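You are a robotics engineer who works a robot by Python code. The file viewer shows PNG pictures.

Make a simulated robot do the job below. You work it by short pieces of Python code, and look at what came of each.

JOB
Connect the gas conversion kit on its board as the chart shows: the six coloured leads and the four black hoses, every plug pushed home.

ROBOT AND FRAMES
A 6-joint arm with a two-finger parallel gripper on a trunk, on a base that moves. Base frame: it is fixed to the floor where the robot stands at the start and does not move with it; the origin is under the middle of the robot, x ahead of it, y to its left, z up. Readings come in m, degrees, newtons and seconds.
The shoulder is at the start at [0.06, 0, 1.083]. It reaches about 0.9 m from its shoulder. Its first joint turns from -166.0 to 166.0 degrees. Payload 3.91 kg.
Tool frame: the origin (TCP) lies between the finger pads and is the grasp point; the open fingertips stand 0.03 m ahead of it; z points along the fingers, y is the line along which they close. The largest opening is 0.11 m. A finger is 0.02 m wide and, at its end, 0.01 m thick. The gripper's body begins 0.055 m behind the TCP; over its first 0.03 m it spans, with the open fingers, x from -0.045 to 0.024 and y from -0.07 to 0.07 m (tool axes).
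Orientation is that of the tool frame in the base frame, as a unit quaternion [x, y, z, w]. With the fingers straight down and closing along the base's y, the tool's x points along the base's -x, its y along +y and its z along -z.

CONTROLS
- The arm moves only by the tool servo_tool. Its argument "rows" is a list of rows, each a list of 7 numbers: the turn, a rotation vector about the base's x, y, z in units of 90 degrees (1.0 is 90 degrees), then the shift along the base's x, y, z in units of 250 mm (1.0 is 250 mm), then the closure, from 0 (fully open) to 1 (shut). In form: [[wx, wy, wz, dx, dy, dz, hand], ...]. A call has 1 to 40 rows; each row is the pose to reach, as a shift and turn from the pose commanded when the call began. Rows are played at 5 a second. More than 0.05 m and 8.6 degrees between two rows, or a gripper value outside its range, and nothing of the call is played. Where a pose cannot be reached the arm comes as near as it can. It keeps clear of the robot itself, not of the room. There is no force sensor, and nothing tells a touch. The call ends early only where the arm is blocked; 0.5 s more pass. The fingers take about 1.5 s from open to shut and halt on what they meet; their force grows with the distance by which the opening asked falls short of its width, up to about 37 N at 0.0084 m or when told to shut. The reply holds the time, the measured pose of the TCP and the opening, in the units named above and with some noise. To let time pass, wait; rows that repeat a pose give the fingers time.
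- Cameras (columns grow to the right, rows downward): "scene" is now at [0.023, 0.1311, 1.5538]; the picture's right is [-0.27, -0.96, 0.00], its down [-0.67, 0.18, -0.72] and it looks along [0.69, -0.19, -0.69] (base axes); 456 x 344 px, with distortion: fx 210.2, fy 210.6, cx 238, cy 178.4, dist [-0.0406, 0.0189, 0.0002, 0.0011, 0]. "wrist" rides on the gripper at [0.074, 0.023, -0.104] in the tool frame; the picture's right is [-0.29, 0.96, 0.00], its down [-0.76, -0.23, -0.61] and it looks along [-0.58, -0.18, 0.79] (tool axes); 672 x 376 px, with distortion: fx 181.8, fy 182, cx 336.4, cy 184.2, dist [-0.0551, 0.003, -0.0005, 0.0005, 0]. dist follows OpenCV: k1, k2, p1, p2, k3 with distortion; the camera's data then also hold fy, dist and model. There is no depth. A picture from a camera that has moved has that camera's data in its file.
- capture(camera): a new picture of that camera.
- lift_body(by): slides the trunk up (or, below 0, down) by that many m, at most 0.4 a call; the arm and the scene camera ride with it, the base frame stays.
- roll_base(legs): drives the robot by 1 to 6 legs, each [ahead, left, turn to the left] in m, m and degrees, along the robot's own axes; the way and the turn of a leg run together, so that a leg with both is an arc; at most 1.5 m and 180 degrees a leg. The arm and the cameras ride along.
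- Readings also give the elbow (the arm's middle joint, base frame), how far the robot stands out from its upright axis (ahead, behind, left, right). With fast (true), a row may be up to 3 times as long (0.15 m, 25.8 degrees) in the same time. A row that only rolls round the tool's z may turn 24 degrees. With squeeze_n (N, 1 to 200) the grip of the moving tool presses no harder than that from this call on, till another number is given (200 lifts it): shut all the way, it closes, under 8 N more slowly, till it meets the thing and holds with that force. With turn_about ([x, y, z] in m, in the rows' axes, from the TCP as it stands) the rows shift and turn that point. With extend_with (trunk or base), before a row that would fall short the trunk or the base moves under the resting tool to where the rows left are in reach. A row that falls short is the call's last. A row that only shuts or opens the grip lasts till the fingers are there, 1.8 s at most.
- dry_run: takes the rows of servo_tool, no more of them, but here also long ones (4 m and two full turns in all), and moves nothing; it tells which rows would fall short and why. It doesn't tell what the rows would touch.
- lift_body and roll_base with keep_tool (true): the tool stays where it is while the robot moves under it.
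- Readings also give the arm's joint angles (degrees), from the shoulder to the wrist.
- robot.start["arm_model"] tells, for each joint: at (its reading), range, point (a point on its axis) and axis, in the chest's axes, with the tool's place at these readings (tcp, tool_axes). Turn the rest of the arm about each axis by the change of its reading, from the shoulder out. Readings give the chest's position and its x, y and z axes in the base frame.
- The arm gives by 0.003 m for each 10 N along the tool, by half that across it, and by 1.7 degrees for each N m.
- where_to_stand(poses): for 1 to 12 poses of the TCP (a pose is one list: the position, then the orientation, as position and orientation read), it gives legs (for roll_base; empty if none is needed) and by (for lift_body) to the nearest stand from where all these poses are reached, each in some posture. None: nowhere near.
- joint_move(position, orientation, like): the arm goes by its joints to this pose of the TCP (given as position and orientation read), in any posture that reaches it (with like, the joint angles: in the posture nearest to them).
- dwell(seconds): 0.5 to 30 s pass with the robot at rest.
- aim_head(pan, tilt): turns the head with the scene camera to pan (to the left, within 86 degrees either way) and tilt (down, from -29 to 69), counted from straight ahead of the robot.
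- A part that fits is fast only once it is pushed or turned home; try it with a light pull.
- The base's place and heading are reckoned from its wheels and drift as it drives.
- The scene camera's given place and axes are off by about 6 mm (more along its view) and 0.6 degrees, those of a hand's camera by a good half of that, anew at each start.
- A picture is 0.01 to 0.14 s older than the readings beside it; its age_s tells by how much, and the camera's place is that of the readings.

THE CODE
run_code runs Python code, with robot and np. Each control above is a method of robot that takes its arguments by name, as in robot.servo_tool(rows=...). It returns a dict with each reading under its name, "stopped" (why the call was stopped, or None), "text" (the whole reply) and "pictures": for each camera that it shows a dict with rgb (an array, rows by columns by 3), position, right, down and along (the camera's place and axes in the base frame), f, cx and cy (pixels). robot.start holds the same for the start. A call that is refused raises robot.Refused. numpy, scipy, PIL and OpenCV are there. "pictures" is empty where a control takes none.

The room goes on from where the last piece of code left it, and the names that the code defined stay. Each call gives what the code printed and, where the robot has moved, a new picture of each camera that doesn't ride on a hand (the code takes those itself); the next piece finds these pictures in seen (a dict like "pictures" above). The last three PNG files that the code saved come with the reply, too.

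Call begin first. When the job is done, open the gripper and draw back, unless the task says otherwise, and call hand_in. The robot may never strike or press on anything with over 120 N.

Request:
begin()

```text
The code runs in /workdir/runs/start0.
clock: 0.0
position: [0.1563, 0.2839, 1.1931]
orientation: [-0.001, 1.0, -0.001, 0.0]
width: 0.11
joint angles: [-71.2, -0.9, 0.0, 94.0, 0.0, 86.9, 71.2]
elbow: [0.0466, -0.0354, 1.4474]
trunk travel left (down, up): [-0.523, 0.067]
robot x, y, heading: [0.0019, -0.0049, -0.1]
stands out: [0.296, 0.296, 0.353, 0.296]
chest position: [0.0002, 0.0011, 1.084]
chest axes: [[1.0, 0.0, 0.0002], [0.0, 1.0, -0.0008], [-0.0002, 0.0008, 1.0]]
head pan, tilt: [-15.5, 44.0]
at 0 s; pictures: scene
```

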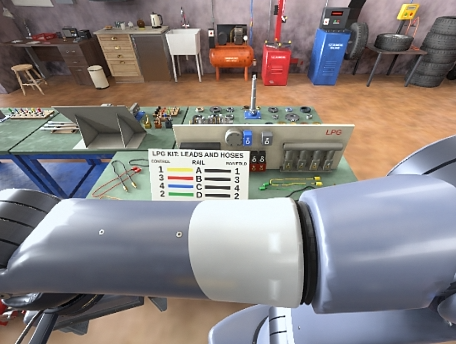

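```python
from PIL import Image
print({k:v for k,v in robot.start.items() if k not in('pictures',)})
r=robot.capture(camera='wrist')
print(r['text'])
p=r['pictures']['wrist']
print({k:v for k,v in p.items() if k!='rgb'})
Image.fromarray(p['rgb']).resize((1344,752),Image.LANCZOS).save('w.png')
p=robot.start['pictures']['scene']
print({k:v for k,v in p.items() if k!='rgb'})
Image.fromarray(p['rgb']).resize((456*3,344*3),Image.LANCZOS).save('s.png')
```

```text
{'stopped': None, 'text': 'clock: 0.0\nposition: [0.1563, 0.2839, 1.1931]\norientation: [-0.001, 1.0, -0.001, 0.0]\nwidth: 0.11\njoint angles: [-71.2, -0.9, 0.0, 94.0, 0.0, 86.9, 71.2]\nelbow: [0.0466, -0.0354, 1.4474]\ntrunk travel left (down, up): [-0.523, 0.067]\nrobot x, y, heading: [0.0019, -0.0049, -0.1]\nstands out: [0.296, 0.296, 0.353, 0.296]\nchest position: [0.0002, 0.0011, 1.084]\nchest axes: [[1.0, 0.0, 0.0002], [0.0, 1.0, -0.0008], [-0.0002, 0.0008, 1.0]]\nhead pan, tilt: [-15.5, 44.0]', 'clock': 0.0, 'position': [0.1563, 0.2839, 1.1931], 'orientation': [-0.001, 1.0, -0.001, 0.0], 'width': 0.11, 'joint angles': [-71.2, -0.9, 0.0, 94.0, 0.0, 86.9, 71.2], 'elbow': [0.0466, -0.0354, 1.4474], 'trunk travel left (down, up)': [-0.523, 0.067], 'robot x, y, heading': [0.0019, -0.0049, -0.1], 'stands out': [0.296, 0.296, 0.353, 0.296], 'chest position': [0.0002, 0.0011, 1.084], 'chest axes': [[1.0, 0.0, 0.0002], [0.0, 1.0, -0.0008], [-0.0002, 0.0008, 1.0]], 'head pan, tilt': [-15.5, 44.0], 'arm_model': {'at': [-71.19, -0.92, 0.0, 94.02, -0.01, 86.9, 71.19], 'range': [[-164.0, 164.0], [-84.0, 118.0], [0.0, 0.0], [2.0, 152.0], [-164.0, 164.0], [-115.0, 115.0], [-172.0, 172.0]], 'point': [[0.0601, -0.0007, -0.1655], [0.0602, -0.0009, 0.0002], [0.0596, -0.0026, 0.1093], [0.0487, -0.0351, 0.3636], [0.0828, 0.065, 0.3279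], [0.1563, 0.281, 0.3157], [0.1563, 0.2811, 0.2457]], 'axis': [[-0.0002, 0.0008, -1.0], [-0.9466, 0.3224, 0.0004], [0.0, 0.0, 0.0], [-0.9466, 0.3224, 0.0004], [0.3219, 0.9453, -0.0534], [-0.9466, 0.3224, 0.0003], [-0.0001, 0.0008, -1.0]], 'slides': [False, False, False, False, False, False, False], 'tcp': [0.1563, 0.2812, 0.1107], 'tool_axes': [[-1.0, -0.0001, 0.0001], [-0.0001, 1.0, 0.0008], [-0.0001, 0.0008, -1.0]]}}
taken
{'position': array([0.0811, 0.3053, 1.297 ]), 'right': array([ 2.894e-01,  9.572e-01, -2.000e-04]), 'down': array([ 0.7601, -0.2297,  0.6079]), 'along': array([ 0.5817, -0.1761, -0.794 ]), 'f': 181.8, 'cx': 336.4, 'cy': 184.2, 'fy': 182.0, 'dist': array([-0.0551,  0.003 , -0.0005,  0.0005,  0.    ]), 'model': 'radial', 'age_s': 0.039}
{'position': array([0.023 , 0.1311, 1.5538]), 'right': array([-2.670e-01, -9.637e-01,  7.000e-04]), 'down': array([-0.6688,  0.1847, -0.7201]), 'along': array([ 0.6938, -0.1928, -0.6938]), 'f': 210.2, 'cx': 238.0, 'cy': 178.4, 'fy': 210.6, 'dist': array([-0.0406,  0.0189,  0.0002,  0.0011,  0.    ]), 'model': 'radial', 'age_s': 0.035}
at 0 s; pictures: w.png, s.png
```

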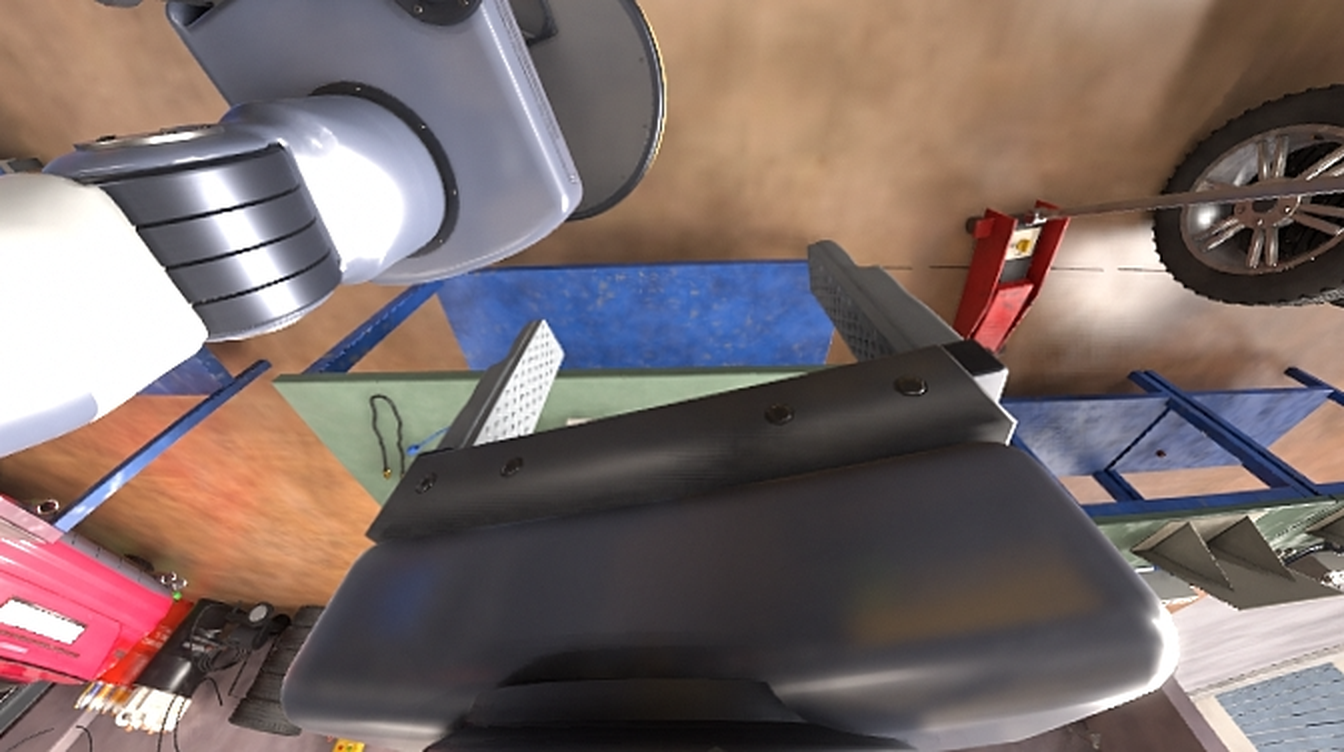

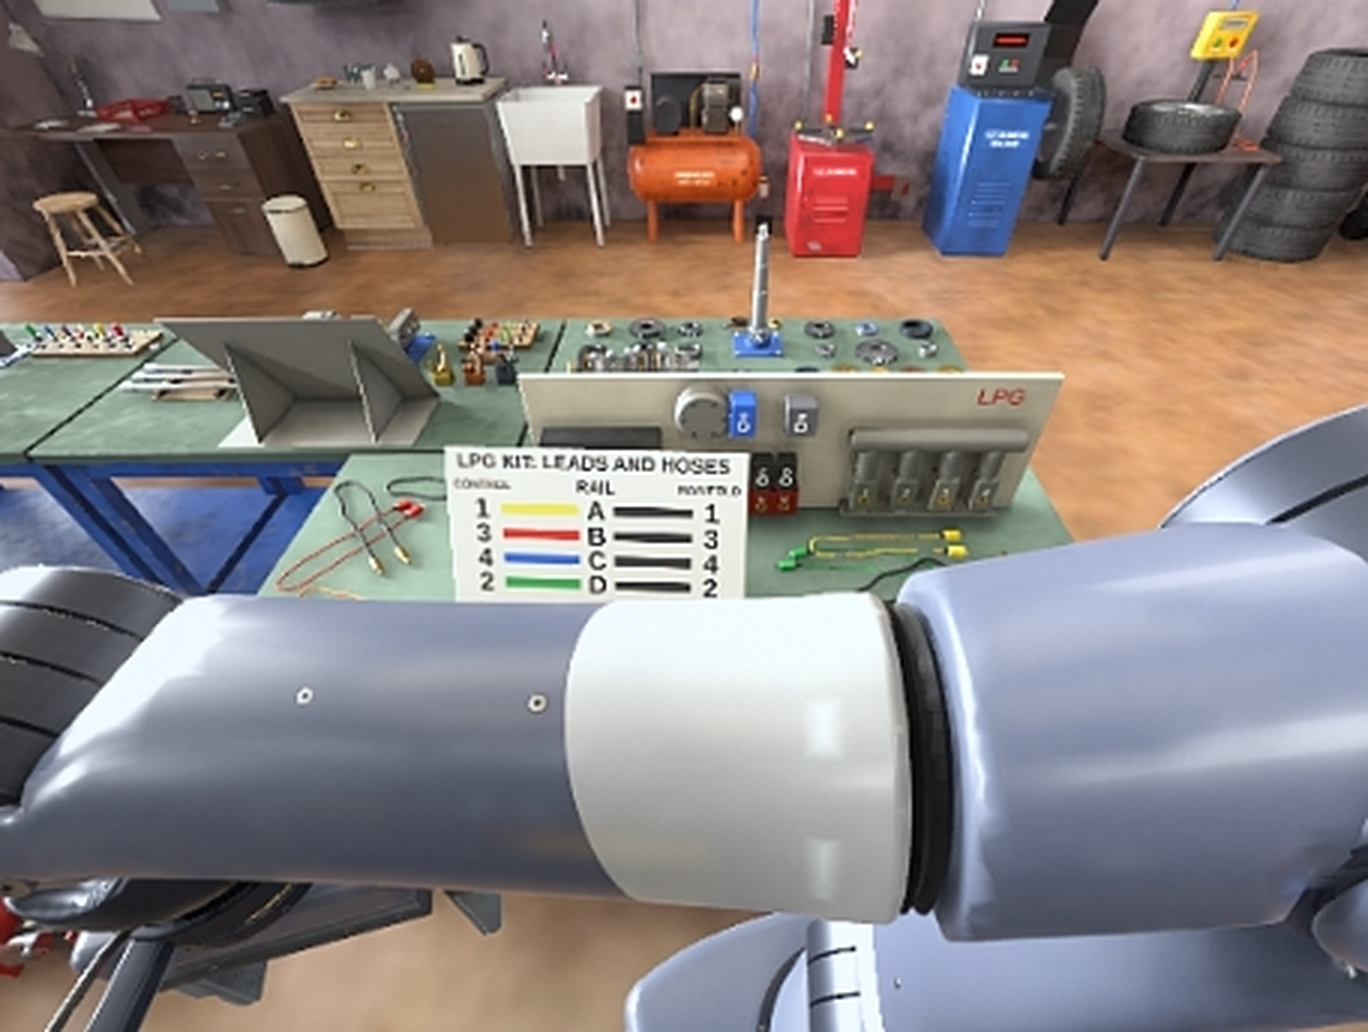

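```python
import cv2, time
from scipy.spatial.transform import Rotation as Rot
np.set_printoptions(precision=4,suppress=True,linewidth=160)
S={'r':robot.start}
def upd(r):
    if 'position' in r: S['r']=r
    return r
def pose():
    r=S['r']; return np.array(r['position']),Rot.from_quat(r['orientation'])
def ray(p,u,v):
    K=np.array([[p['f'],0,p['cx']],[0,p.get('fy',p['f']),p['cy']],[0,0,1]])
    x=cv2.undistortPointsIter(np.array([[[u,v]]],float),K,np.array(p['dist'],float),None,None,(3,100,1e-9))[0,0]
    d=x[0]*np.array(p['right'])+x[1]*np.array(p['down'])+np.array(p['along'])
    return np.array(p['position']),d/np.linalg.norm(d)
def proj(p,X):
    X=np.atleast_2d(X)-p['position']
    c=np.stack([X@p['right'],X@p['down'],X@p['along']],1)
    x=c[:,0]/c[:,2];y=c[:,1]/c[:,2];k1,k2,p1,p2,k3=p['dist'];r2=x*x+y*y
    f=1+k1*r2+k2*r2*r2+k3*r2**3
    xd=x*f+2*p1*x*y+p2*(r2+2*x*x);yd=y*f+p1*(r2+2*y*y)+2*p2*x*y
    return np.stack([p['f']*xd+p['cx'],p['fy']*yd+p['cy']],1)
def hit(p,u,v,z,ax=2):
    o,d=ray(p,u,v);return o+d*(z-o[ax])/d[ax]
def tri(obs):
    A=np.zeros((3,3));b=np.zeros(3)
    for p,u,v in obs:
        o,d=ray(p,u,v);M=np.eye(3)-np.outer(d,d);A+=M;b+=M@o
    X=np.linalg.solve(A,b)
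    return X,[ (proj(p,X)[0]-[u,v]).round(1).tolist() for p,u,v in obs]
def save(p,name,s=2,box=None,rot=False):
    im=p['rgb']
    if box is not None: im=im[box[1]:box[3],box[0]:box[2]]
    im=Image.fromarray(im); im=im.resize((int(im.width*s),int(im.height*s)),Image.BICUBIC)
    if rot: im=im.rotate(180)
    im.save(name)
p=robot.start['pictures']['scene']
for z in (0.7,0.8,0.9):
  print(z,hit(p,350/3,455/3,z),hit(p,1030/3,462/3,z),hit(p,850/3,515/3,z))
for pos in ([0.15,-0.35,1.19],[0.0,-0.4,1.15],[0.1,0.45,1.0]):
  try:
    print(robot.where_to_stand(poses=[pos+[0,1,0,0]])['text'])
  except Exception as e: print(e)
```

```text
0.7 [1.352  0.6246 0.7   ] [ 0.9158 -0.8515  0.7   ] [ 0.8602 -0.3868  0.7   ]
0.8 [1.1963 0.5668 0.8   ] [ 0.8113 -0.7364  0.8   ] [ 0.7622 -0.3262  0.8   ]
0.9 [1.0406 0.509  0.9   ] [ 0.7067 -0.6213  0.9   ] [ 0.6641 -0.2655  0.9   ]
legs: []
by: 0.0
legs: []
by: 0.0
legs: []
by: 0.0
at 0 s; pictures: scene
```

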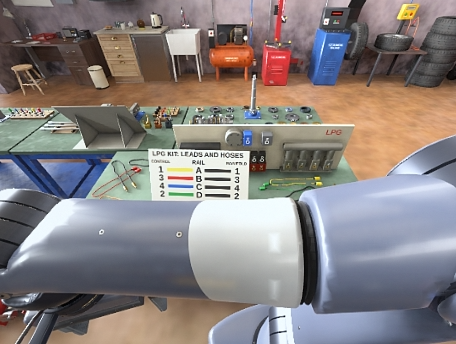

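```python
pw=r['pictures']['wrist']
for z in (0.7,0.75,0.8,0.85,0.9):
  print(z,hit(pw,275/2,377/2,z),hit(pw,810/2,368/2,z), hit(pw,388/2,473/2,z))
```

```text
0.7 [ 0.2808 -0.7013  0.7   ] [0.6001 0.4465 0.7   ] [ 0.6409 -0.6978  0.7   ]
0.75 [ 0.2641 -0.617   0.75  ] [0.5567 0.4347 0.75  ] [ 0.594  -0.6138  0.75  ]
0.8 [ 0.2473 -0.5327  0.8   ] [0.5132 0.4229 0.8   ] [ 0.5471 -0.5298  0.8   ]
0.85 [ 0.2306 -0.4484  0.85  ] [0.4697 0.411  0.85  ] [ 0.5002 -0.4458  0.85  ]
0.9 [ 0.2139 -0.3641  0.9   ] [0.4263 0.3992 0.9   ] [ 0.4533 -0.3618  0.9   ]
at 0 s; pictures: none, as the robot has not moved
```

```python
C={'p':pose()[0],'R':pose()[1],'h':0.0}
def sync():
    C['p'],C['R']=pose()
def plan(wps,step=0.04,astep=7.5,start=None):
    # wps: list of (p,R,h); returns list of absolute samples
    p0,R0,h0=start or (C['p'],C['R'],C['h']);out=[]
    for w in wps:
        p1=np.array(w[0],float) if w[0] is not None else p0
        R1=w[1] if w[1] is not None else R0
        h1=w[2] if len(w)>2 and w[2] is not None else h0
        st=w[3] if len(w)>3 else step
        rv=(R1*R0.inv()).as_rotvec()
        n=max(1,int(np.ceil(max(np.linalg.norm(p1-p0)/st,np.degrees(np.linalg.norm(rv))/astep)-1e-9)))
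        for i in range(1,n+1):
            t=i/n;out.append((p0+(p1-p0)*t,Rot.from_rotvec(rv*t)*R0,h0+(h1-h0)*t))
        p0,R0,h0=p1,R1,h1
    return out
def torows(s):
    return [list((R*C['R'].inv()).as_rotvec()/(np.pi/2))+list((p-C['p'])/0.25)+[float(np.clip(h,0,1))] for p,R,h in s]
def go(wps,step=0.04,astep=7.5,quiet=False,**kw):
    s=plan(wps,step,astep)
    while s:
        # chunk: <=40 rows and <170deg
        n=0
        while n<len(s) and n<40 and (s[n][1]*C['R'].inv()).magnitude()<2.8: n+=1
        ch,s=s[:n],s[n:]
        r=upd(robot.servo_tool(rows=[[float(x) for x in row] for row in torows(ch)],**kw))
        C['p'],C['R'],C['h']=ch[-1]
        p,R=pose();e=p-C['p'];ea=np.degrees((R*C['R'].inv()).as_rotvec())
        if r['stopped'] or np.linalg.norm(e)>0.015:
            print('!!STOP',r['stopped'],r['text']);sync();return r
    if not quiet: print('t=%.0f'%r['clock'],'p',p,'err mm',(e*1000).round(1),'deg',ea.round(1),'w',r['width'],'J',r['joint angles'])
    return r
def Rz(a): return Rot.from_euler('z',a,degrees=True)
sh=np.array([0.06,0,0])
p0,R0=pose()
wps=[(sh+Rz(-a).apply(p0-sh),Rz(-a)*R0,0) for a in np.arange(7.5,151,7.5)]
print(robot.dry_run(rows=torows(plan(wps)))['text'])
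```

```text
every row is in reach
at 0 s; pictures: scene
```

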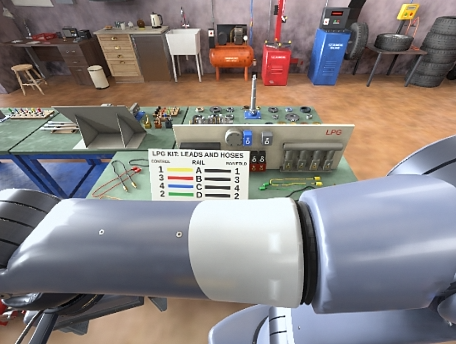

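```python
go(wps)
def cap(c):
    return robot.capture(camera=c)['pictures'][c]
ps0=cap('scene');save(ps0,'s.png',3)
```

```text
t=5 p [ 0.1191 -0.2953  1.1943] err mm [ 0.5 -1.3  1.2] deg [-0.3 -0.2 -0.2] w 0.11 J [78.7, -0.5, 0.0, 93.7, 0.0, 86.8, 71.4]
at 5 s; pictures: scene, s.png
```

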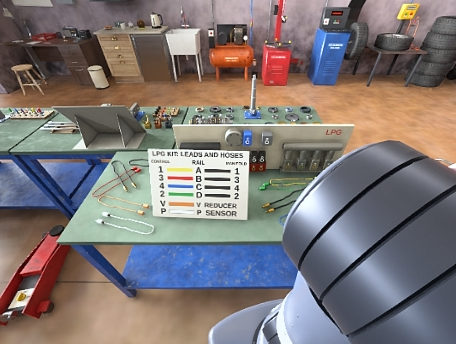

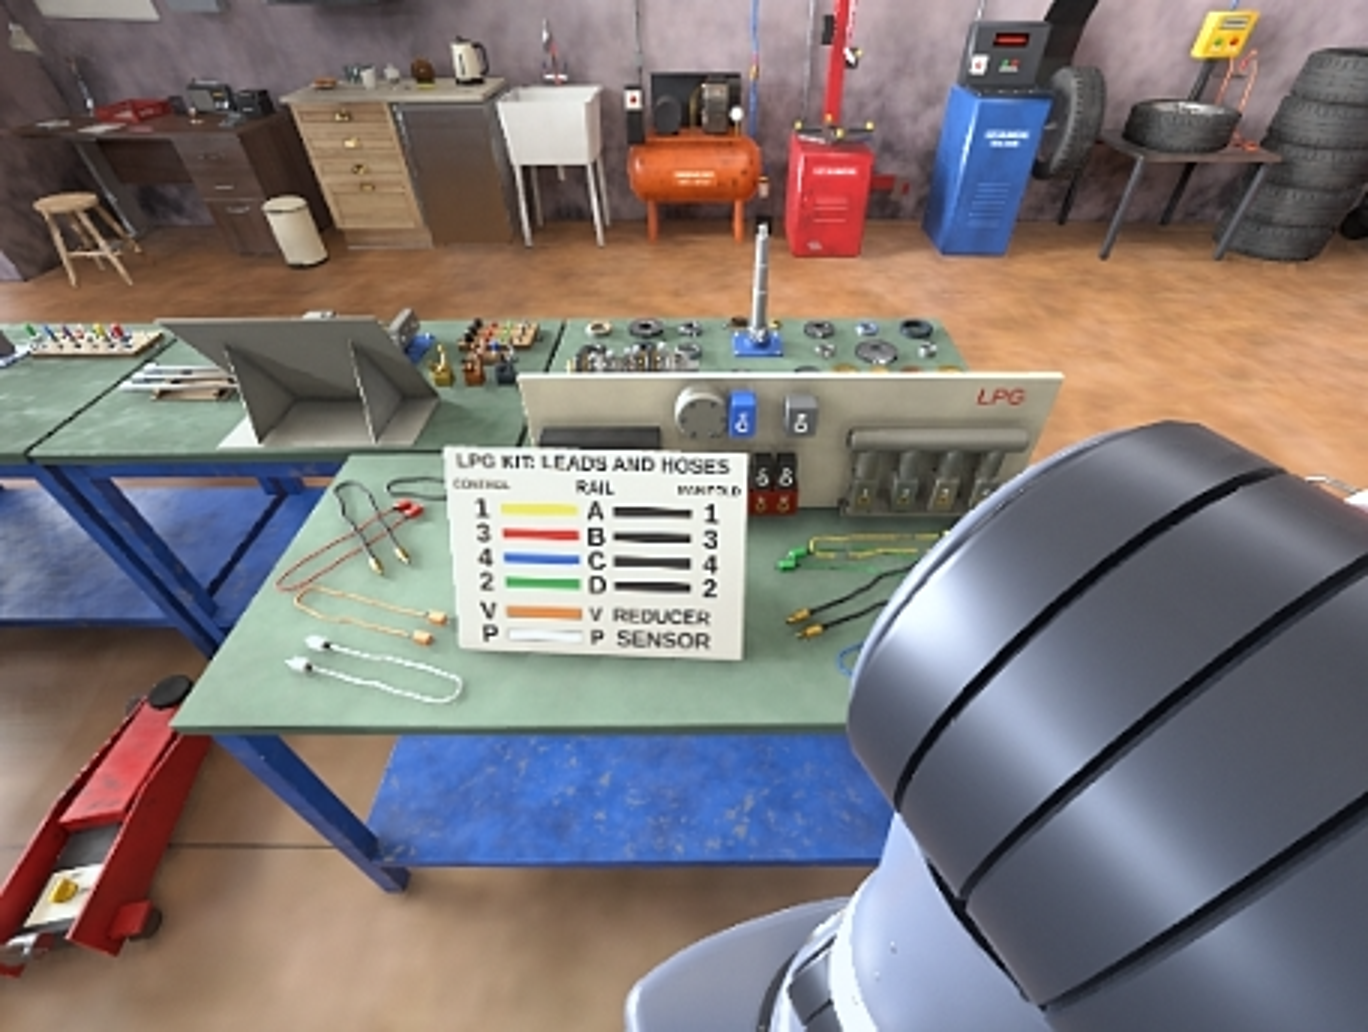

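```python
n=np.array([np.cos(np.radians(-15.6)),np.sin(np.radians(-15.6)),0]);t=np.array([-n[1],n[0],0])
for z in (0.6,0.7,0.75,0.8,0.85,0.9):
  a,b,c,d=hit(pw,275/2,377/2,z),hit(pw,810/2,368/2,z),hit(ps0,172/3,726/3,z),hit(ps0,845/3,723/3,z)
  print(z,[(round(x@n,3),round(x@t,3)) for x in (a,b,c,d)])
pw1=cap('wrist');save(pw1,'w.png',2)
save(ps0,'s.png',6,(130,110,370,250))
```

```text
0.6 [(np.float64(0.537), np.float64(-0.753)), (np.float64(0.535), np.float64(0.638)), (np.float64(0.512), np.float64(1.049)), (np.float64(0.526), np.float64(-0.086))]
0.7 [(np.float64(0.459), np.float64(-0.6)), (np.float64(0.458), np.float64(0.591)), (np.float64(0.457), np.float64(0.953)), (np.float64(0.469), np.float64(-0.064))]
0.75 [(np.float64(0.42), np.float64(-0.523)), (np.float64(0.419), np.float64(0.568)), (np.float64(0.429), np.float64(0.905)), (np.float64(0.441), np.float64(-0.052))]
0.8 [(np.float64(0.381), np.float64(-0.447)), (np.float64(0.381), np.float64(0.545)), (np.float64(0.402), np.float64(0.857)), (np.float64(0.413), np.float64(-0.041))]
0.85 [(np.float64(0.343), np.float64(-0.37)), (np.float64(0.342), np.float64(0.522)), (np.float64(0.374), np.float64(0.808)), (np.float64(0.385), np.float64(-0.029))]
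0.9 [(np.float64(0.304), np.float64(-0.293)), (np.float64(0.303), np.float64(0.499)), (np.float64(0.347), np.float64(0.76)), (np.float64(0.356), np.float64(-0.018))]
at 5 s; pictures: w.png, s.png
```

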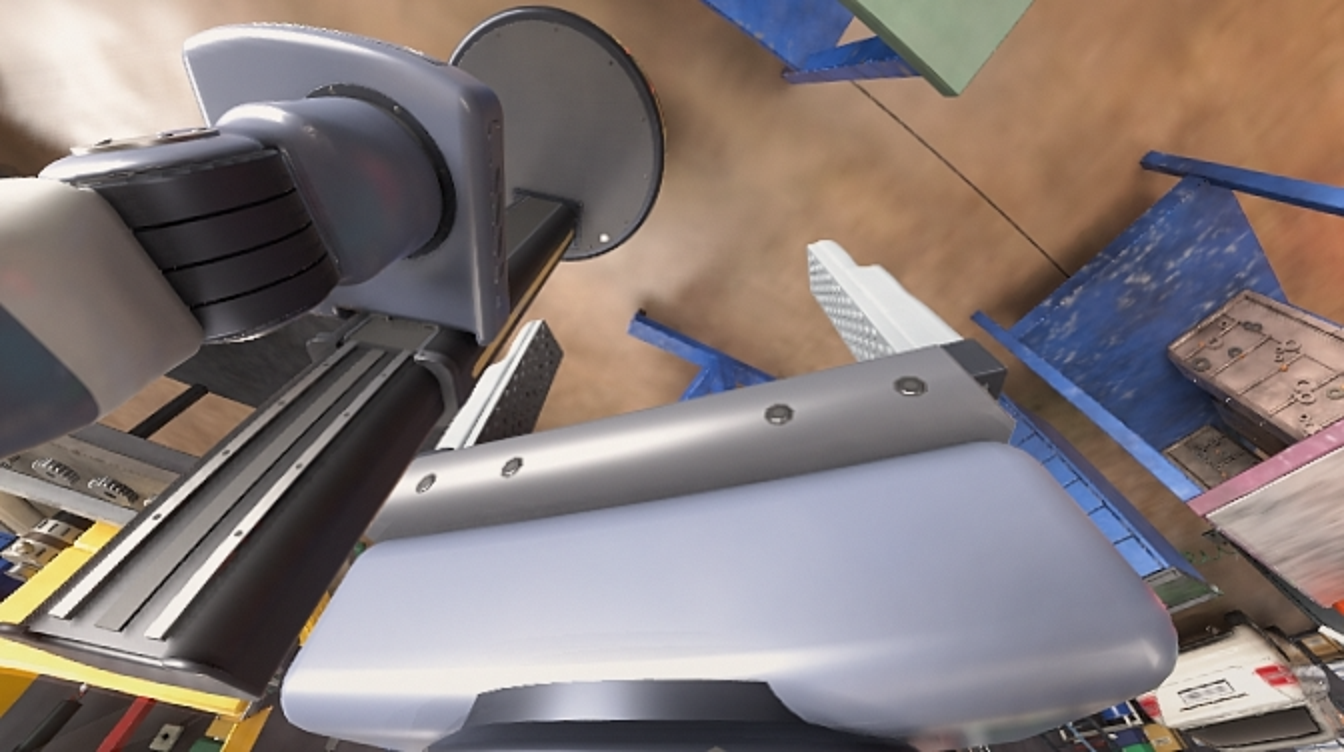

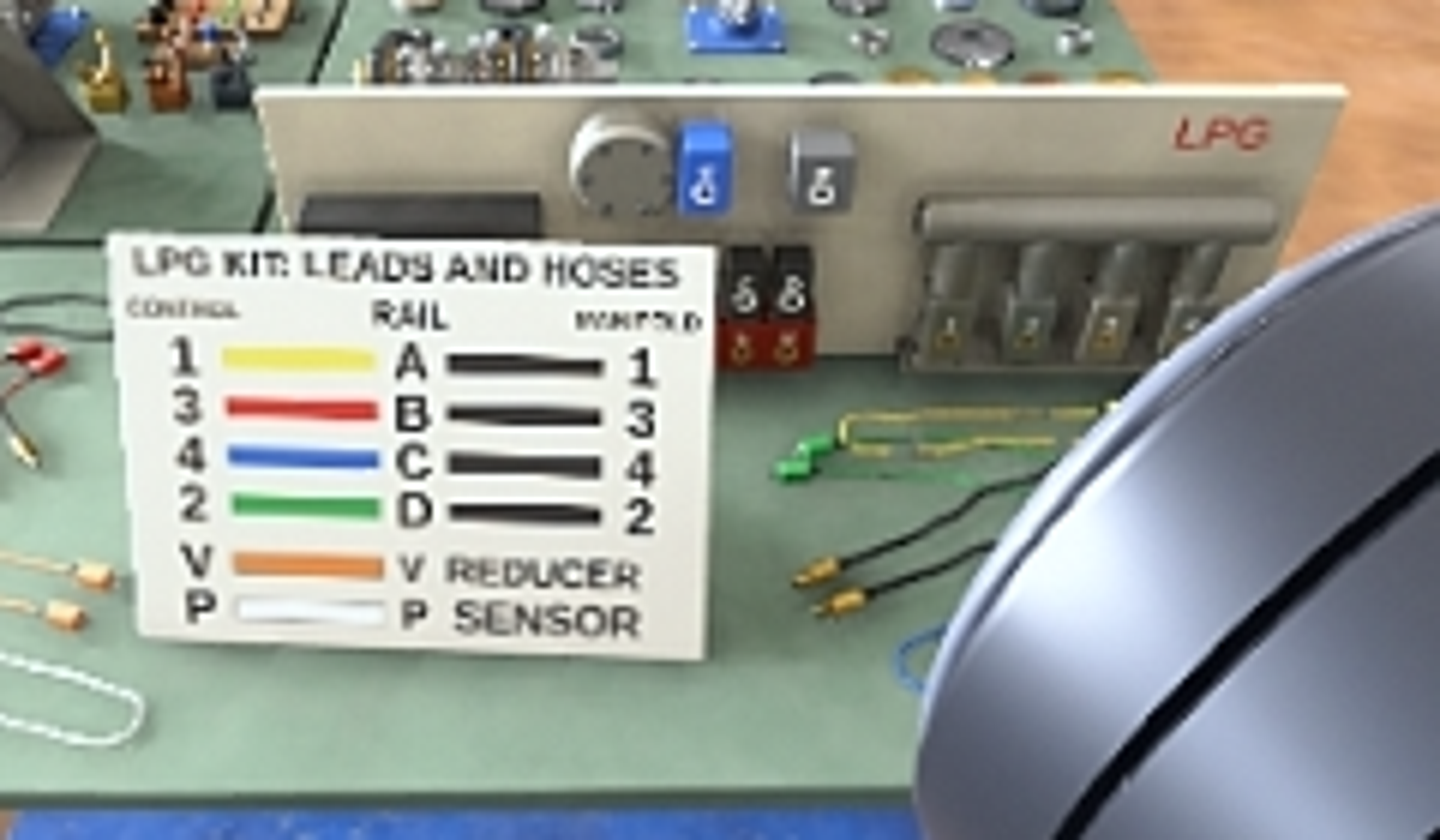

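```python
X,e=tri([(pw,276/2,376/2),(pw1,958/2,92/2)]);print(X,e,X@n,X@t)
def T(X): return np.array([X@n,X@t,X[2]])
zt=X[2]
for nm,u,v in [('chartBL',460,648),('chartBR',743,660),('boardbase',820,507),('boardR',1015,508),('farL',350,455),('farR',1032,468),('nearL',172,726)]:
    print(nm,T(hit(ps0,u/3,v/3,zt)))
def hitn(p,u,v,nn):
    o,d=ray(p,u,v);return o+d*(nn-o@n)/(d@n)
for nn in (0.55,0.6,0.65,0.7,0.75,0.8):
    print(nn,T(hitn(ps0,444/3,447/3,nn)),T(hitn(ps0,749/3,453/3,nn)))
for nn in (1.0,1.05,1.1):
    print(nn,T(hitn(ps0,519/3,374/3,nn)),T(hitn(ps0,1063/3,374/3,nn)))
```

```text
[ 0.2797 -0.6292  0.7397] [[2.6, 2.4], [-2.7, 6.0]] 0.4385688299312334 -0.5308380037884539
chartBL [0.5748 0.5342 0.7397]
chartBR [0.5546 0.0877 0.7397]
boardbase [ 0.9116 -0.0738  0.7397]
boardR [ 0.91   -0.4573  0.7397]
farL [1.0814 0.9263 0.7397]
farR [ 1.0375 -0.5377  0.7397]
nearL [0.4349 0.9145 0.7397]
0.55 [0.55   0.4302 1.1456] [0.55   0.094  1.1371]
0.6 [0.6    0.4567 1.1094] [0.6    0.0906 1.1001]
0.65 [0.65   0.4833 1.0731] [0.65   0.0873 1.0631]
0.7 [0.7    0.5098 1.0368] [0.7   0.084 1.026]
0.75 [0.75   0.5364 1.0005] [0.75   0.0806 0.989 ]
0.8 [0.8    0.5629 0.9643] [0.8    0.0773 0.952 ]
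1.0 [1.     0.4849 0.9796] [ 1.     -0.496   0.9824]
1.05 [1.05   0.5023 0.9513] [ 1.05   -0.527   0.9542]
1.1 [1.1    0.5198 0.9229] [ 1.1   -0.558  0.926]
at 5 s; pictures: none, as the robot has not moved
```

```python
r=upd(robot.roll_base(legs=[[0,0,-15.5]]));print(r['text']);sync()
r=upd(robot.aim_head(pan=0,tilt=44))
ps1=cap('scene');save(ps1,'s.png',3)
print({k:v for k,v in ps1.items() if k!='rgb'})
```

```text
clock: 5.8
position: [0.0389, -0.3173, 1.1926]
orientation: [0.992, 0.129, 0.0, 0.001]
width: 0.11
joint angles: [78.8, -0.4, 0.0, 93.7, 0.1, 86.8, 71.2]
elbow: [0.0612, 0.017, 1.4467]
trunk travel left (down, up): [-0.523, 0.067]
robot x, y, heading: [0.0026, 0.0005, -15.0]
stands out: [0.296, 0.296, 0.296, 0.361]
chest position: [0.0001, 0.0003, 1.0827]
chest axes: [[0.965, -0.2622, 0.0002], [0.2622, 0.965, 0.0], [-0.0002, 0.0001, 1.0]]
head pan, tilt: [-15.5, 44.0]
{'position': array([0.0652, 0.1409, 1.5539]), 'right': array([-0.2604, -0.9655,  0.0001]), 'down': array([-0.67  ,  0.1806, -0.72  ]), 'along': array([ 0.6952, -0.1875, -0.694 ]), 'f': 210.2, 'cx': 238.0, 'cy': 178.4, 'fy': 210.6, 'dist': array([-0.0406,  0.0189,  0.0002,  0.0011,  0.    ]), 'model': 'radial', 'age_s': 0.028}
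at 7 s; pictures: scene, s.png
```

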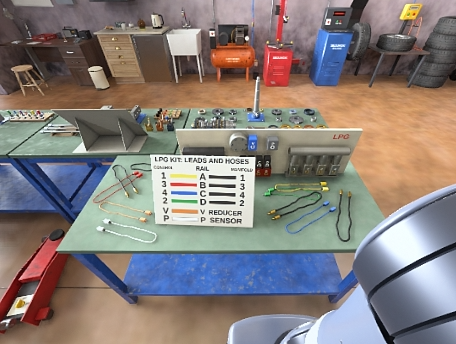

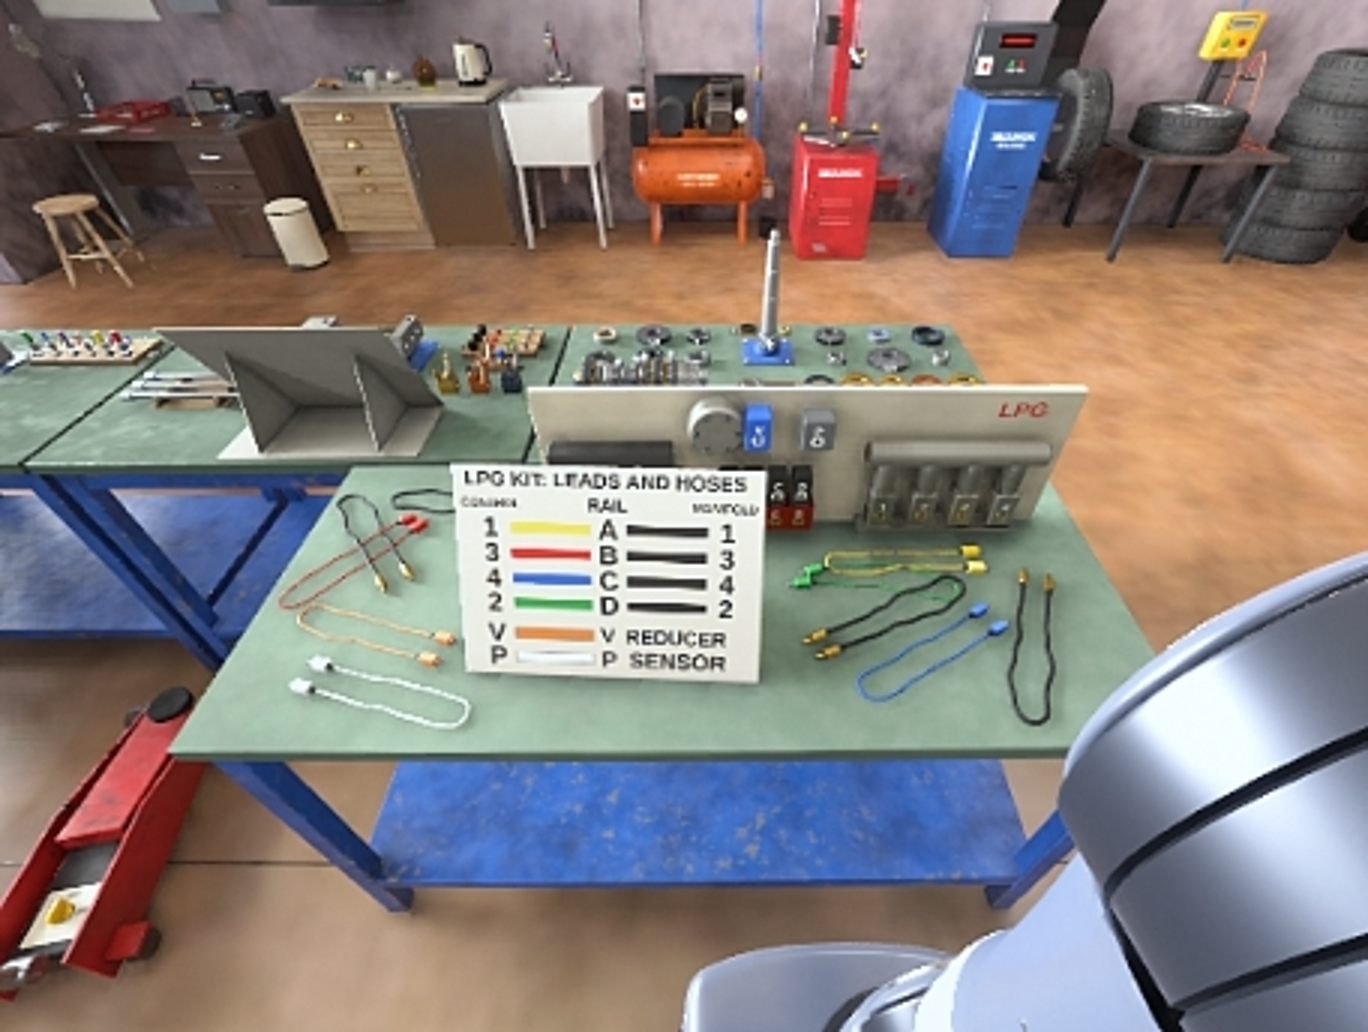

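```python
RF=Rz(-15.6)
def W(a,b=None,c=None):
    v=np.array(a if b is None else [a,b,c],float);return RF.apply(v)
def T(X): return RF.inv().apply(X)
Rdown=Rot.from_quat([0,1,0,0])
def ori(pitch=0,yaw=0,roll=0):
    # pitch: 0 down, 90 forward; yaw about vertical from bench normal; roll about tool z (180 = camera on far/top side)
    return RF*Rz(yaw)*Rot.from_euler('y',-pitch,degrees=True)*Rdown*Rz(roll)
def dry(wps,**k):
    s=plan(wps,0.1,20)
    return robot.dry_run(rows=[[float(x) for x in row] for row in torows(s)])['text']
p0,R0=pose();print(T(p0),ori(60).as_matrix())
wps=[(W(0.25,-0.3,1.15),ori(0,-90)),(W(0.45,-0.2,1.1),ori(20,-20)),(W(0.62,-0.15,1.0),ori(55,0))]
print(dry(wps))
```

```text
[ 0.123  -0.295   1.1926] [[-0.4816  0.2689  0.8341]
 [ 0.1345  0.9632 -0.2329]
 [-0.866   0.     -0.5   ]]
every row is in reach
at 7 s; pictures: scene
```

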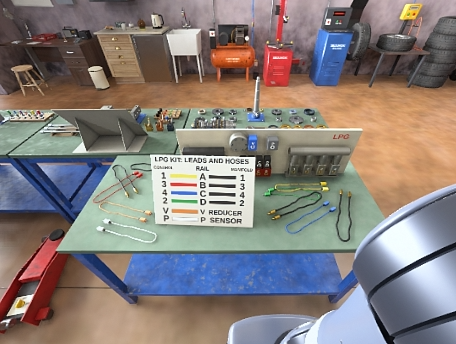

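```python
go(wps)
pw2=cap('wrist');save(pw2,'w.png',2,rot=True)
```

```text
t=13 p [ 0.5553 -0.3093  0.9989] err mm [-1.5  1.9 -1.1] deg [-0.1  0.2 -0.4] w 0.11 J [21.4, 39.6, 0.0, 97.0, 119.4, 19.4, -133.2]
at 13 s; pictures: scene, w.png
```

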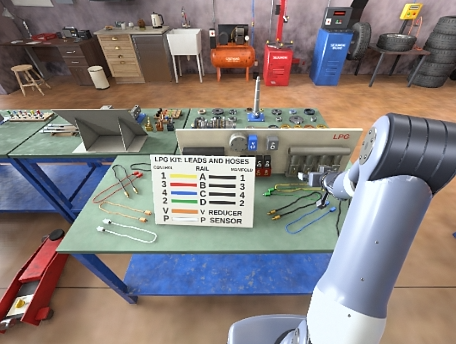

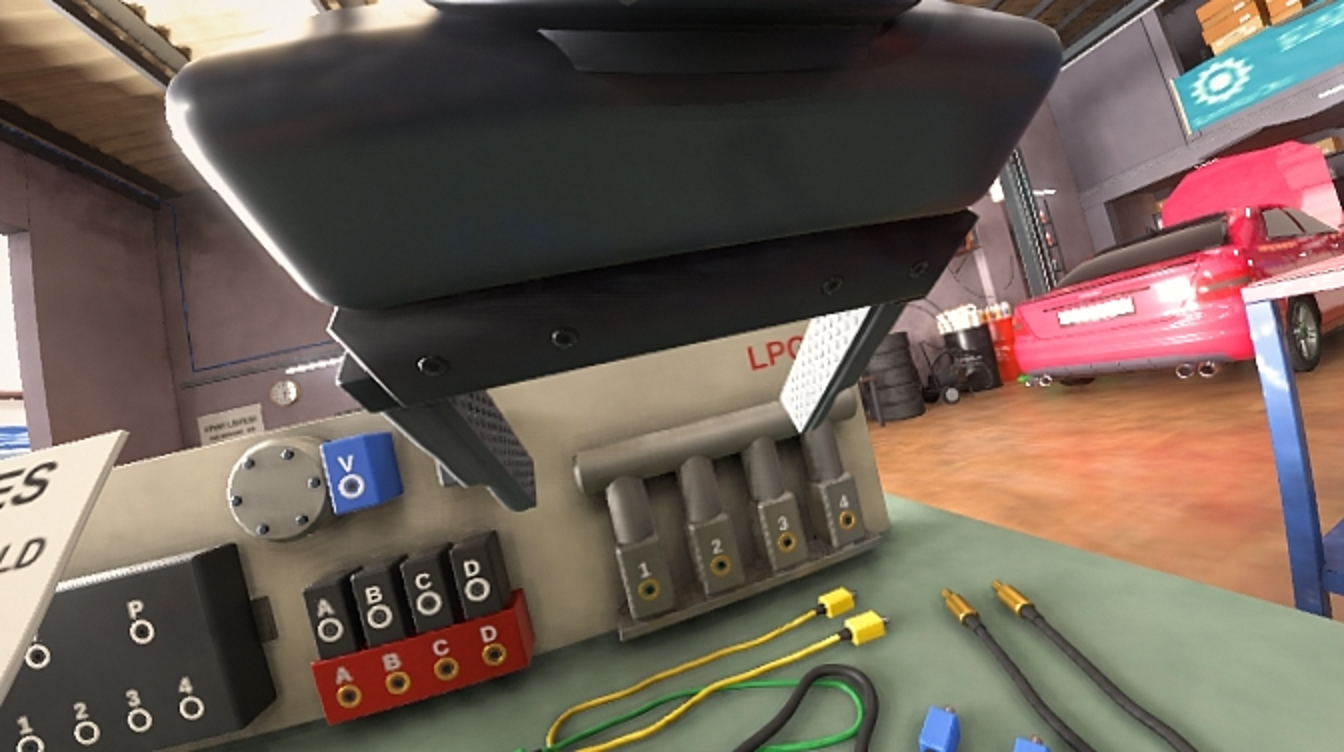

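```python
t0=time.time()
L=[cap('wrist') for i in range(6)]
print(time.time()-t0)
for p in L: print(p['position'],p['along'],p['right'],p['age_s'])
for i in range(5):
    r=upd(robot.dwell(seconds=0.5));print(r['clock'],r['position'],r['orientation'],r['joint angles'],r['chest position'],r['robot x, y, heading'])
print(r.keys(), list(r['pictures'].keys()))
a=np.mean([p['rgb'].astype(float) for p in L],0);print(np.std(L[0]['rgb']-a))
pa=dict(L[0]);pa['rgb']=a.round().astype(np.uint8)
save(pa,'w.png',4,(330,0,672,190),rot=True)
save(L[0],'w2.png',4,(330,0,672,190),rot=True)
```

```text
3.8570499420166016
[ 0.4387 -0.2534  0.9978] [ 0.8995 -0.4366  0.019 ] [0.4204 0.8763 0.2352] 0.019
[ 0.4387 -0.2534  0.9978] [ 0.8995 -0.4366  0.019 ] [0.4204 0.8763 0.2352] 0.019
[ 0.4387 -0.2534  0.9978] [ 0.8995 -0.4366  0.019 ] [0.4204 0.8763 0.2352] 0.019
[ 0.4387 -0.2534  0.9978] [ 0.8995 -0.4366  0.019 ] [0.4204 0.8763 0.2352] 0.019
[ 0.4387 -0.2534  0.9978] [ 0.8995 -0.4366  0.019 ] [0.4204 0.8763 0.2352] 0.019
[ 0.4387 -0.2534  0.9978] [ 0.8995 -0.4366  0.019 ] [0.4204 0.8763 0.2352] 0.019
13.7 [0.5551, -0.3091, 0.9993] [0.122, 0.879, -0.064, 0.457] [21.3, 39.6, 0.0, 97.1, 119.3, 19.4, -133.1] [0.0008, -0.0006, 1.0833] [0.0026, 0.0005, -15.0]
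14.2 [0.5551, -0.3091, 0.9992] [0.122, 0.879, -0.064, 0.457] [21.4, 39.6, 0.0, 97.1, 119.3, 19.4, -133.1] [0.0008, -0.0006, 1.0833] [0.0026, 0.0005, -15.0]
14.7 [0.5551, -0.3091, 0.9992] [0.122, 0.879, -0.064, 0.457] [21.4, 39.6, 0.0, 97.1, 119.3, 19.4, -133.1] [0.0008, -0.0006, 1.0833] [0.0026, 0.0005, -15.0]
15.2 [0.5551, -0.3091, 0.9992] [0.122, 0.879, -0.064, 0.457] [21.4, 39.6, 0.0, 97.1, 119.3, 19.4, -133.1] [0.0008, -0.0006, 1.0833] [0.0026, 0.0005, -15.0]
15.7 [0.5551, -0.3091, 0.9992] [0.122, 0.879, -0.064, 0.457] [21.4, 39.6, 0.0, 97.1, 119.3, 19.4, -133.1] [0.0008, -0.0006, 1.0833] [0.0026, 0.0005, -15.0]
dict_keys(['stopped', 'text', 'clock', 'position', 'orientation', 'width', 'joint angles', 'elbow', 'trunk travel left (down, up)', 'robot x, y, heading', 'stands out', 'chest position', 'chest axes', 'head pan, tilt', 'pictures']) []
2.9404849319904547
at 16 s; pictures: scene, w.png, w2.png
```

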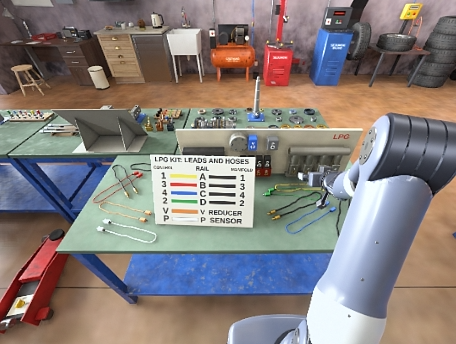

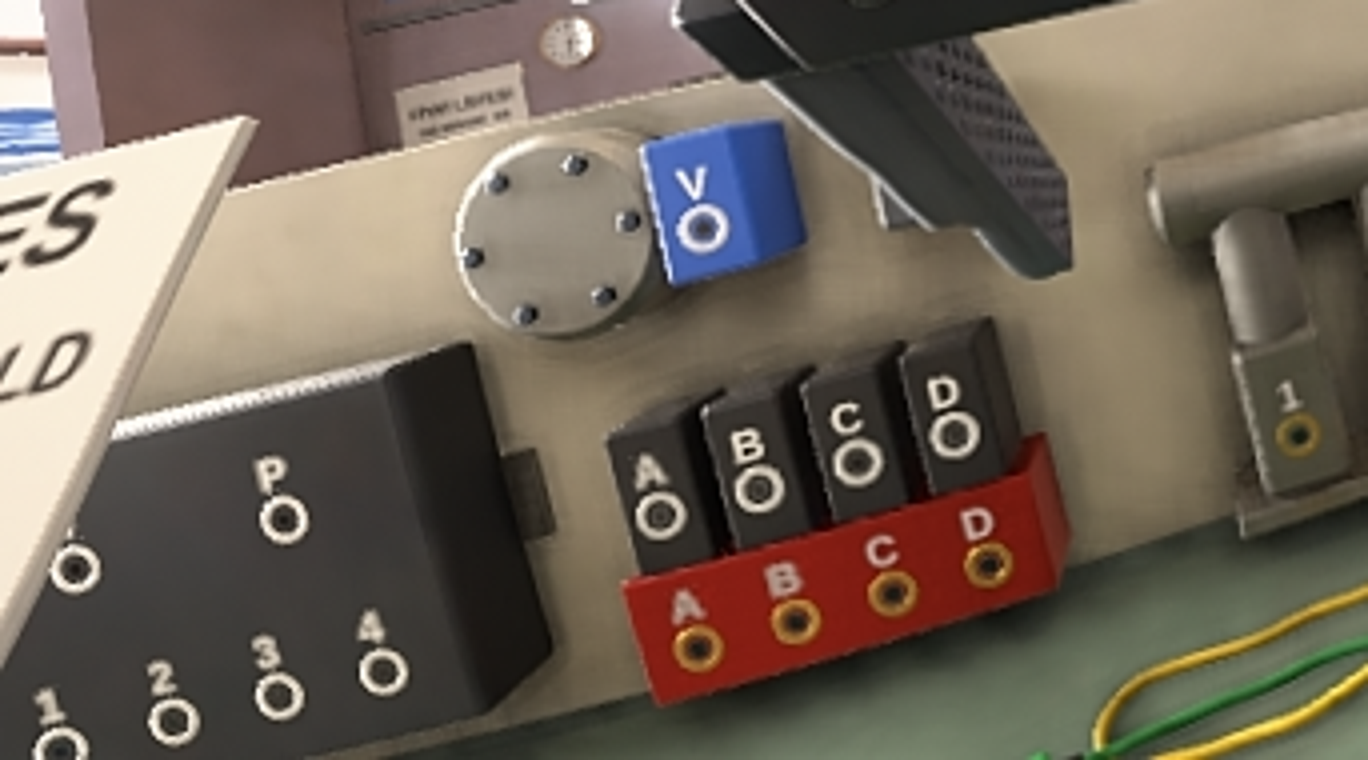

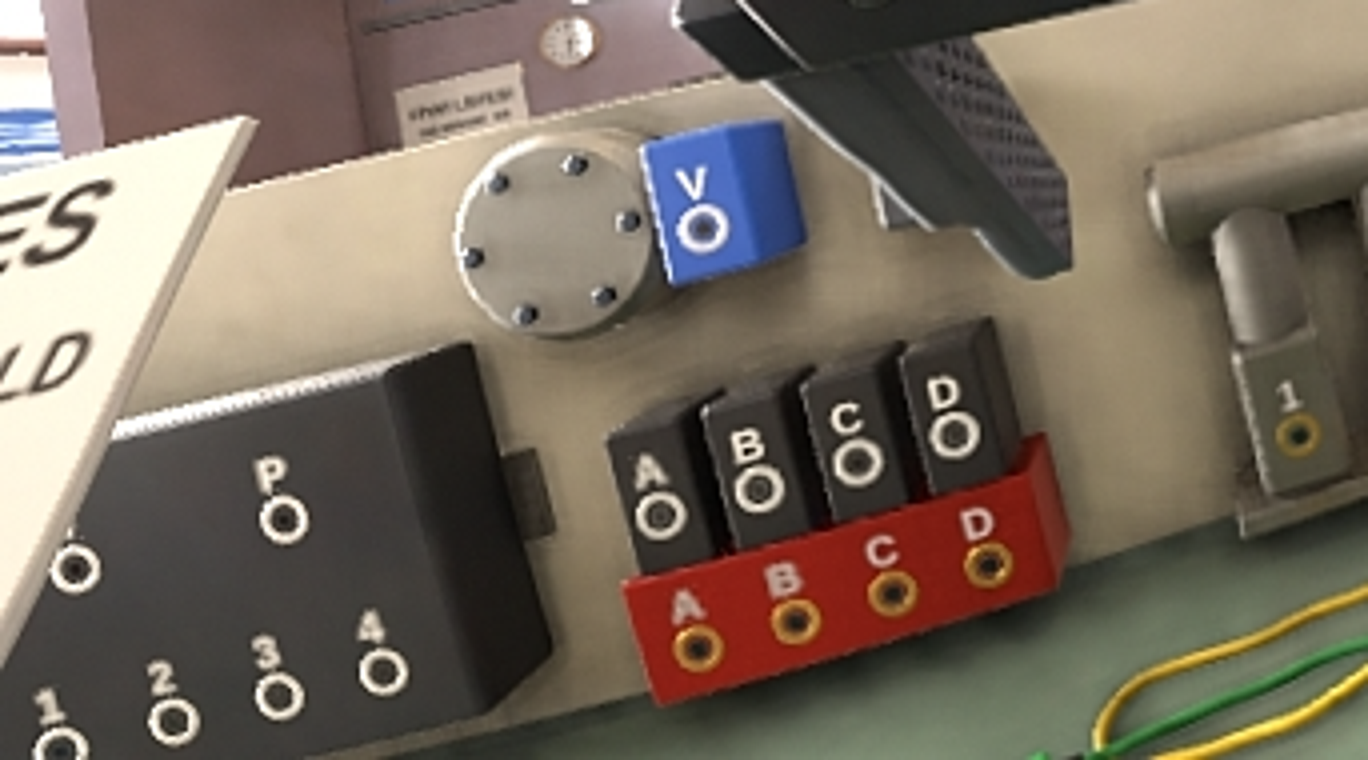

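```python
def ur(x,y,s=2): return (672-x/s-0.5,376-y/s-0.5)
def us(x,y,s=3): return (x/s-0.5,y/s-0.5)
for nm,a,b in [('chartTR',(124,431),(766,468)),('V',(351,485),(758,436)),('railD',(478,589),(803,497)),('hoseD',(494,654),(801,522)),('M1',(649,589),(883,517)),('M4',(847,519),(1005,516)),('yel',(866,628),(974,567)),('hose',(960,606),(1023,577))]:
    X,e=tri([(pw2,*ur(*a)),(ps1,*us(*b))]);print(nm,T(X),e)
```

```text
chartTR [0.6815 0.095  1.0418] [[-4.2, 3.6], [-0.6, 0.9]]
V [0.8332 0.0976 0.9861] [[-2.1, 2.5], [-0.7, 0.9]]
railD [0.8252 0.0161 0.8727] [[-0.7, 1.4], [-0.3, 0.4]]
hoseD [0.8215 0.0149 0.8179] [[-0.9, 2.4], [-0.3, 0.6]]
M1 [ 0.8268 -0.1249  0.8276] [[-0.7, 1.5], [-0.4, 0.4]]
M4 [ 0.8494 -0.348   0.8148] [[-0.6, 0.0], [-0.3, -0.1]]
yel [ 0.7935 -0.303   0.7403] [[2.1, 0.1], [0.6, 0.3]]
hose [ 0.7367 -0.3578  0.7742] [[2.2, 1.5], [0.3, 0.6]]
at 16 s; pictures: none, as the robot has not moved
```

```python
V=[]
def shot(nav=1):
    r=robot.capture(camera='wrist');p=r['pictures']['wrist']
    if nav>1:
        a=[p['rgb'].astype(float)]+[cap('wrist')['rgb'].astype(float) for i in range(nav-1)]
        p=dict(p);p['rgb']=np.mean(a,0).round().astype(np.uint8)
    p['tp'],p['tR']=pose();p['w']=S['r']['width'];p['J']=S['r']['joint angles'];p['base']=S['r']['robot x, y, heading']
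    V.append(p);return p
def settle(s=0.5): return upd(robot.dwell(seconds=s))
shot()
views=[((0.70,-0.05,0.93),(40,15,0)),((0.72,-0.03,0.88),(35,35,0)),((0.72,-0.15,0.86),(35,0,0)),((0.72,-0.28,0.90),(35,10,0)),((0.68,-0.2,0.95),(20,0,0))]
for pp,o in views:
    print(dry([(W(pp),ori(*o))]))
    go([(W(pp),ori(*o))]);settle();shot()
def sheet(ps,name,s=1,cols=2,rot=True):
    ims=[np.array(Image.fromarray(p['rgb']).rotate(180 if rot else 0).resize((int(672*s),int(376*s)),Image.BICUBIC)) for p in ps]
    while len(ims)%cols: ims.append(ims[0]*0)
    Image.fromarray(np.vstack([np.hstack(ims[i:i+cols]) for i in range(0,len(ims),cols)])).save(name)
sheet(V,'w.png')
save(V[2],'w2.png',2,rot=True)
```

```text
every row is in reach
t=17 p [ 0.6608 -0.2331  0.9319] err mm [0.  3.3 1.9] deg [ 0.   0.2 -0.1] w 0.11 J [9.5, 53.3, 0.0, 75.7, 48.7, 20.2, -65.6]
every row is in reach
t=18 p [ 0.6842 -0.2224  0.8818] err mm [-1.2  0.1  1.8] deg [0.2 0.2 0.2] w 0.11 J [10.3, 63.9, 0.0, 61.6, 43.3, 36.4, -76.5]
every row is in reach
t=20 p [ 0.6521 -0.3377  0.8616] err mm [-1.   0.4  1.6] deg [-0.   0.2 -0.3] w 0.11 J [15.8, 65.0, 0.0, 63.6, 26.5, 19.4, -37.8]
every row is in reach
t=22 p [ 0.6156 -0.4626  0.9011] err mm [-2.6  0.7  1.1] deg [0.2 0.  0.1] w 0.11 J [29.5, 69.0, 0.0, 46.6, 33.6, 41.0, -60.3]
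every row is in reach
t=24 p [ 0.5998 -0.3736  0.9481] err mm [-1.4  1.9 -1.9] deg [-0.4  0.3 -0.4] w 0.11 J [20.3, 56.6, 0.0, 57.8, 8.5, 46.9, -24.4]
at 24 s; pictures: scene, w.png, w2.png
```

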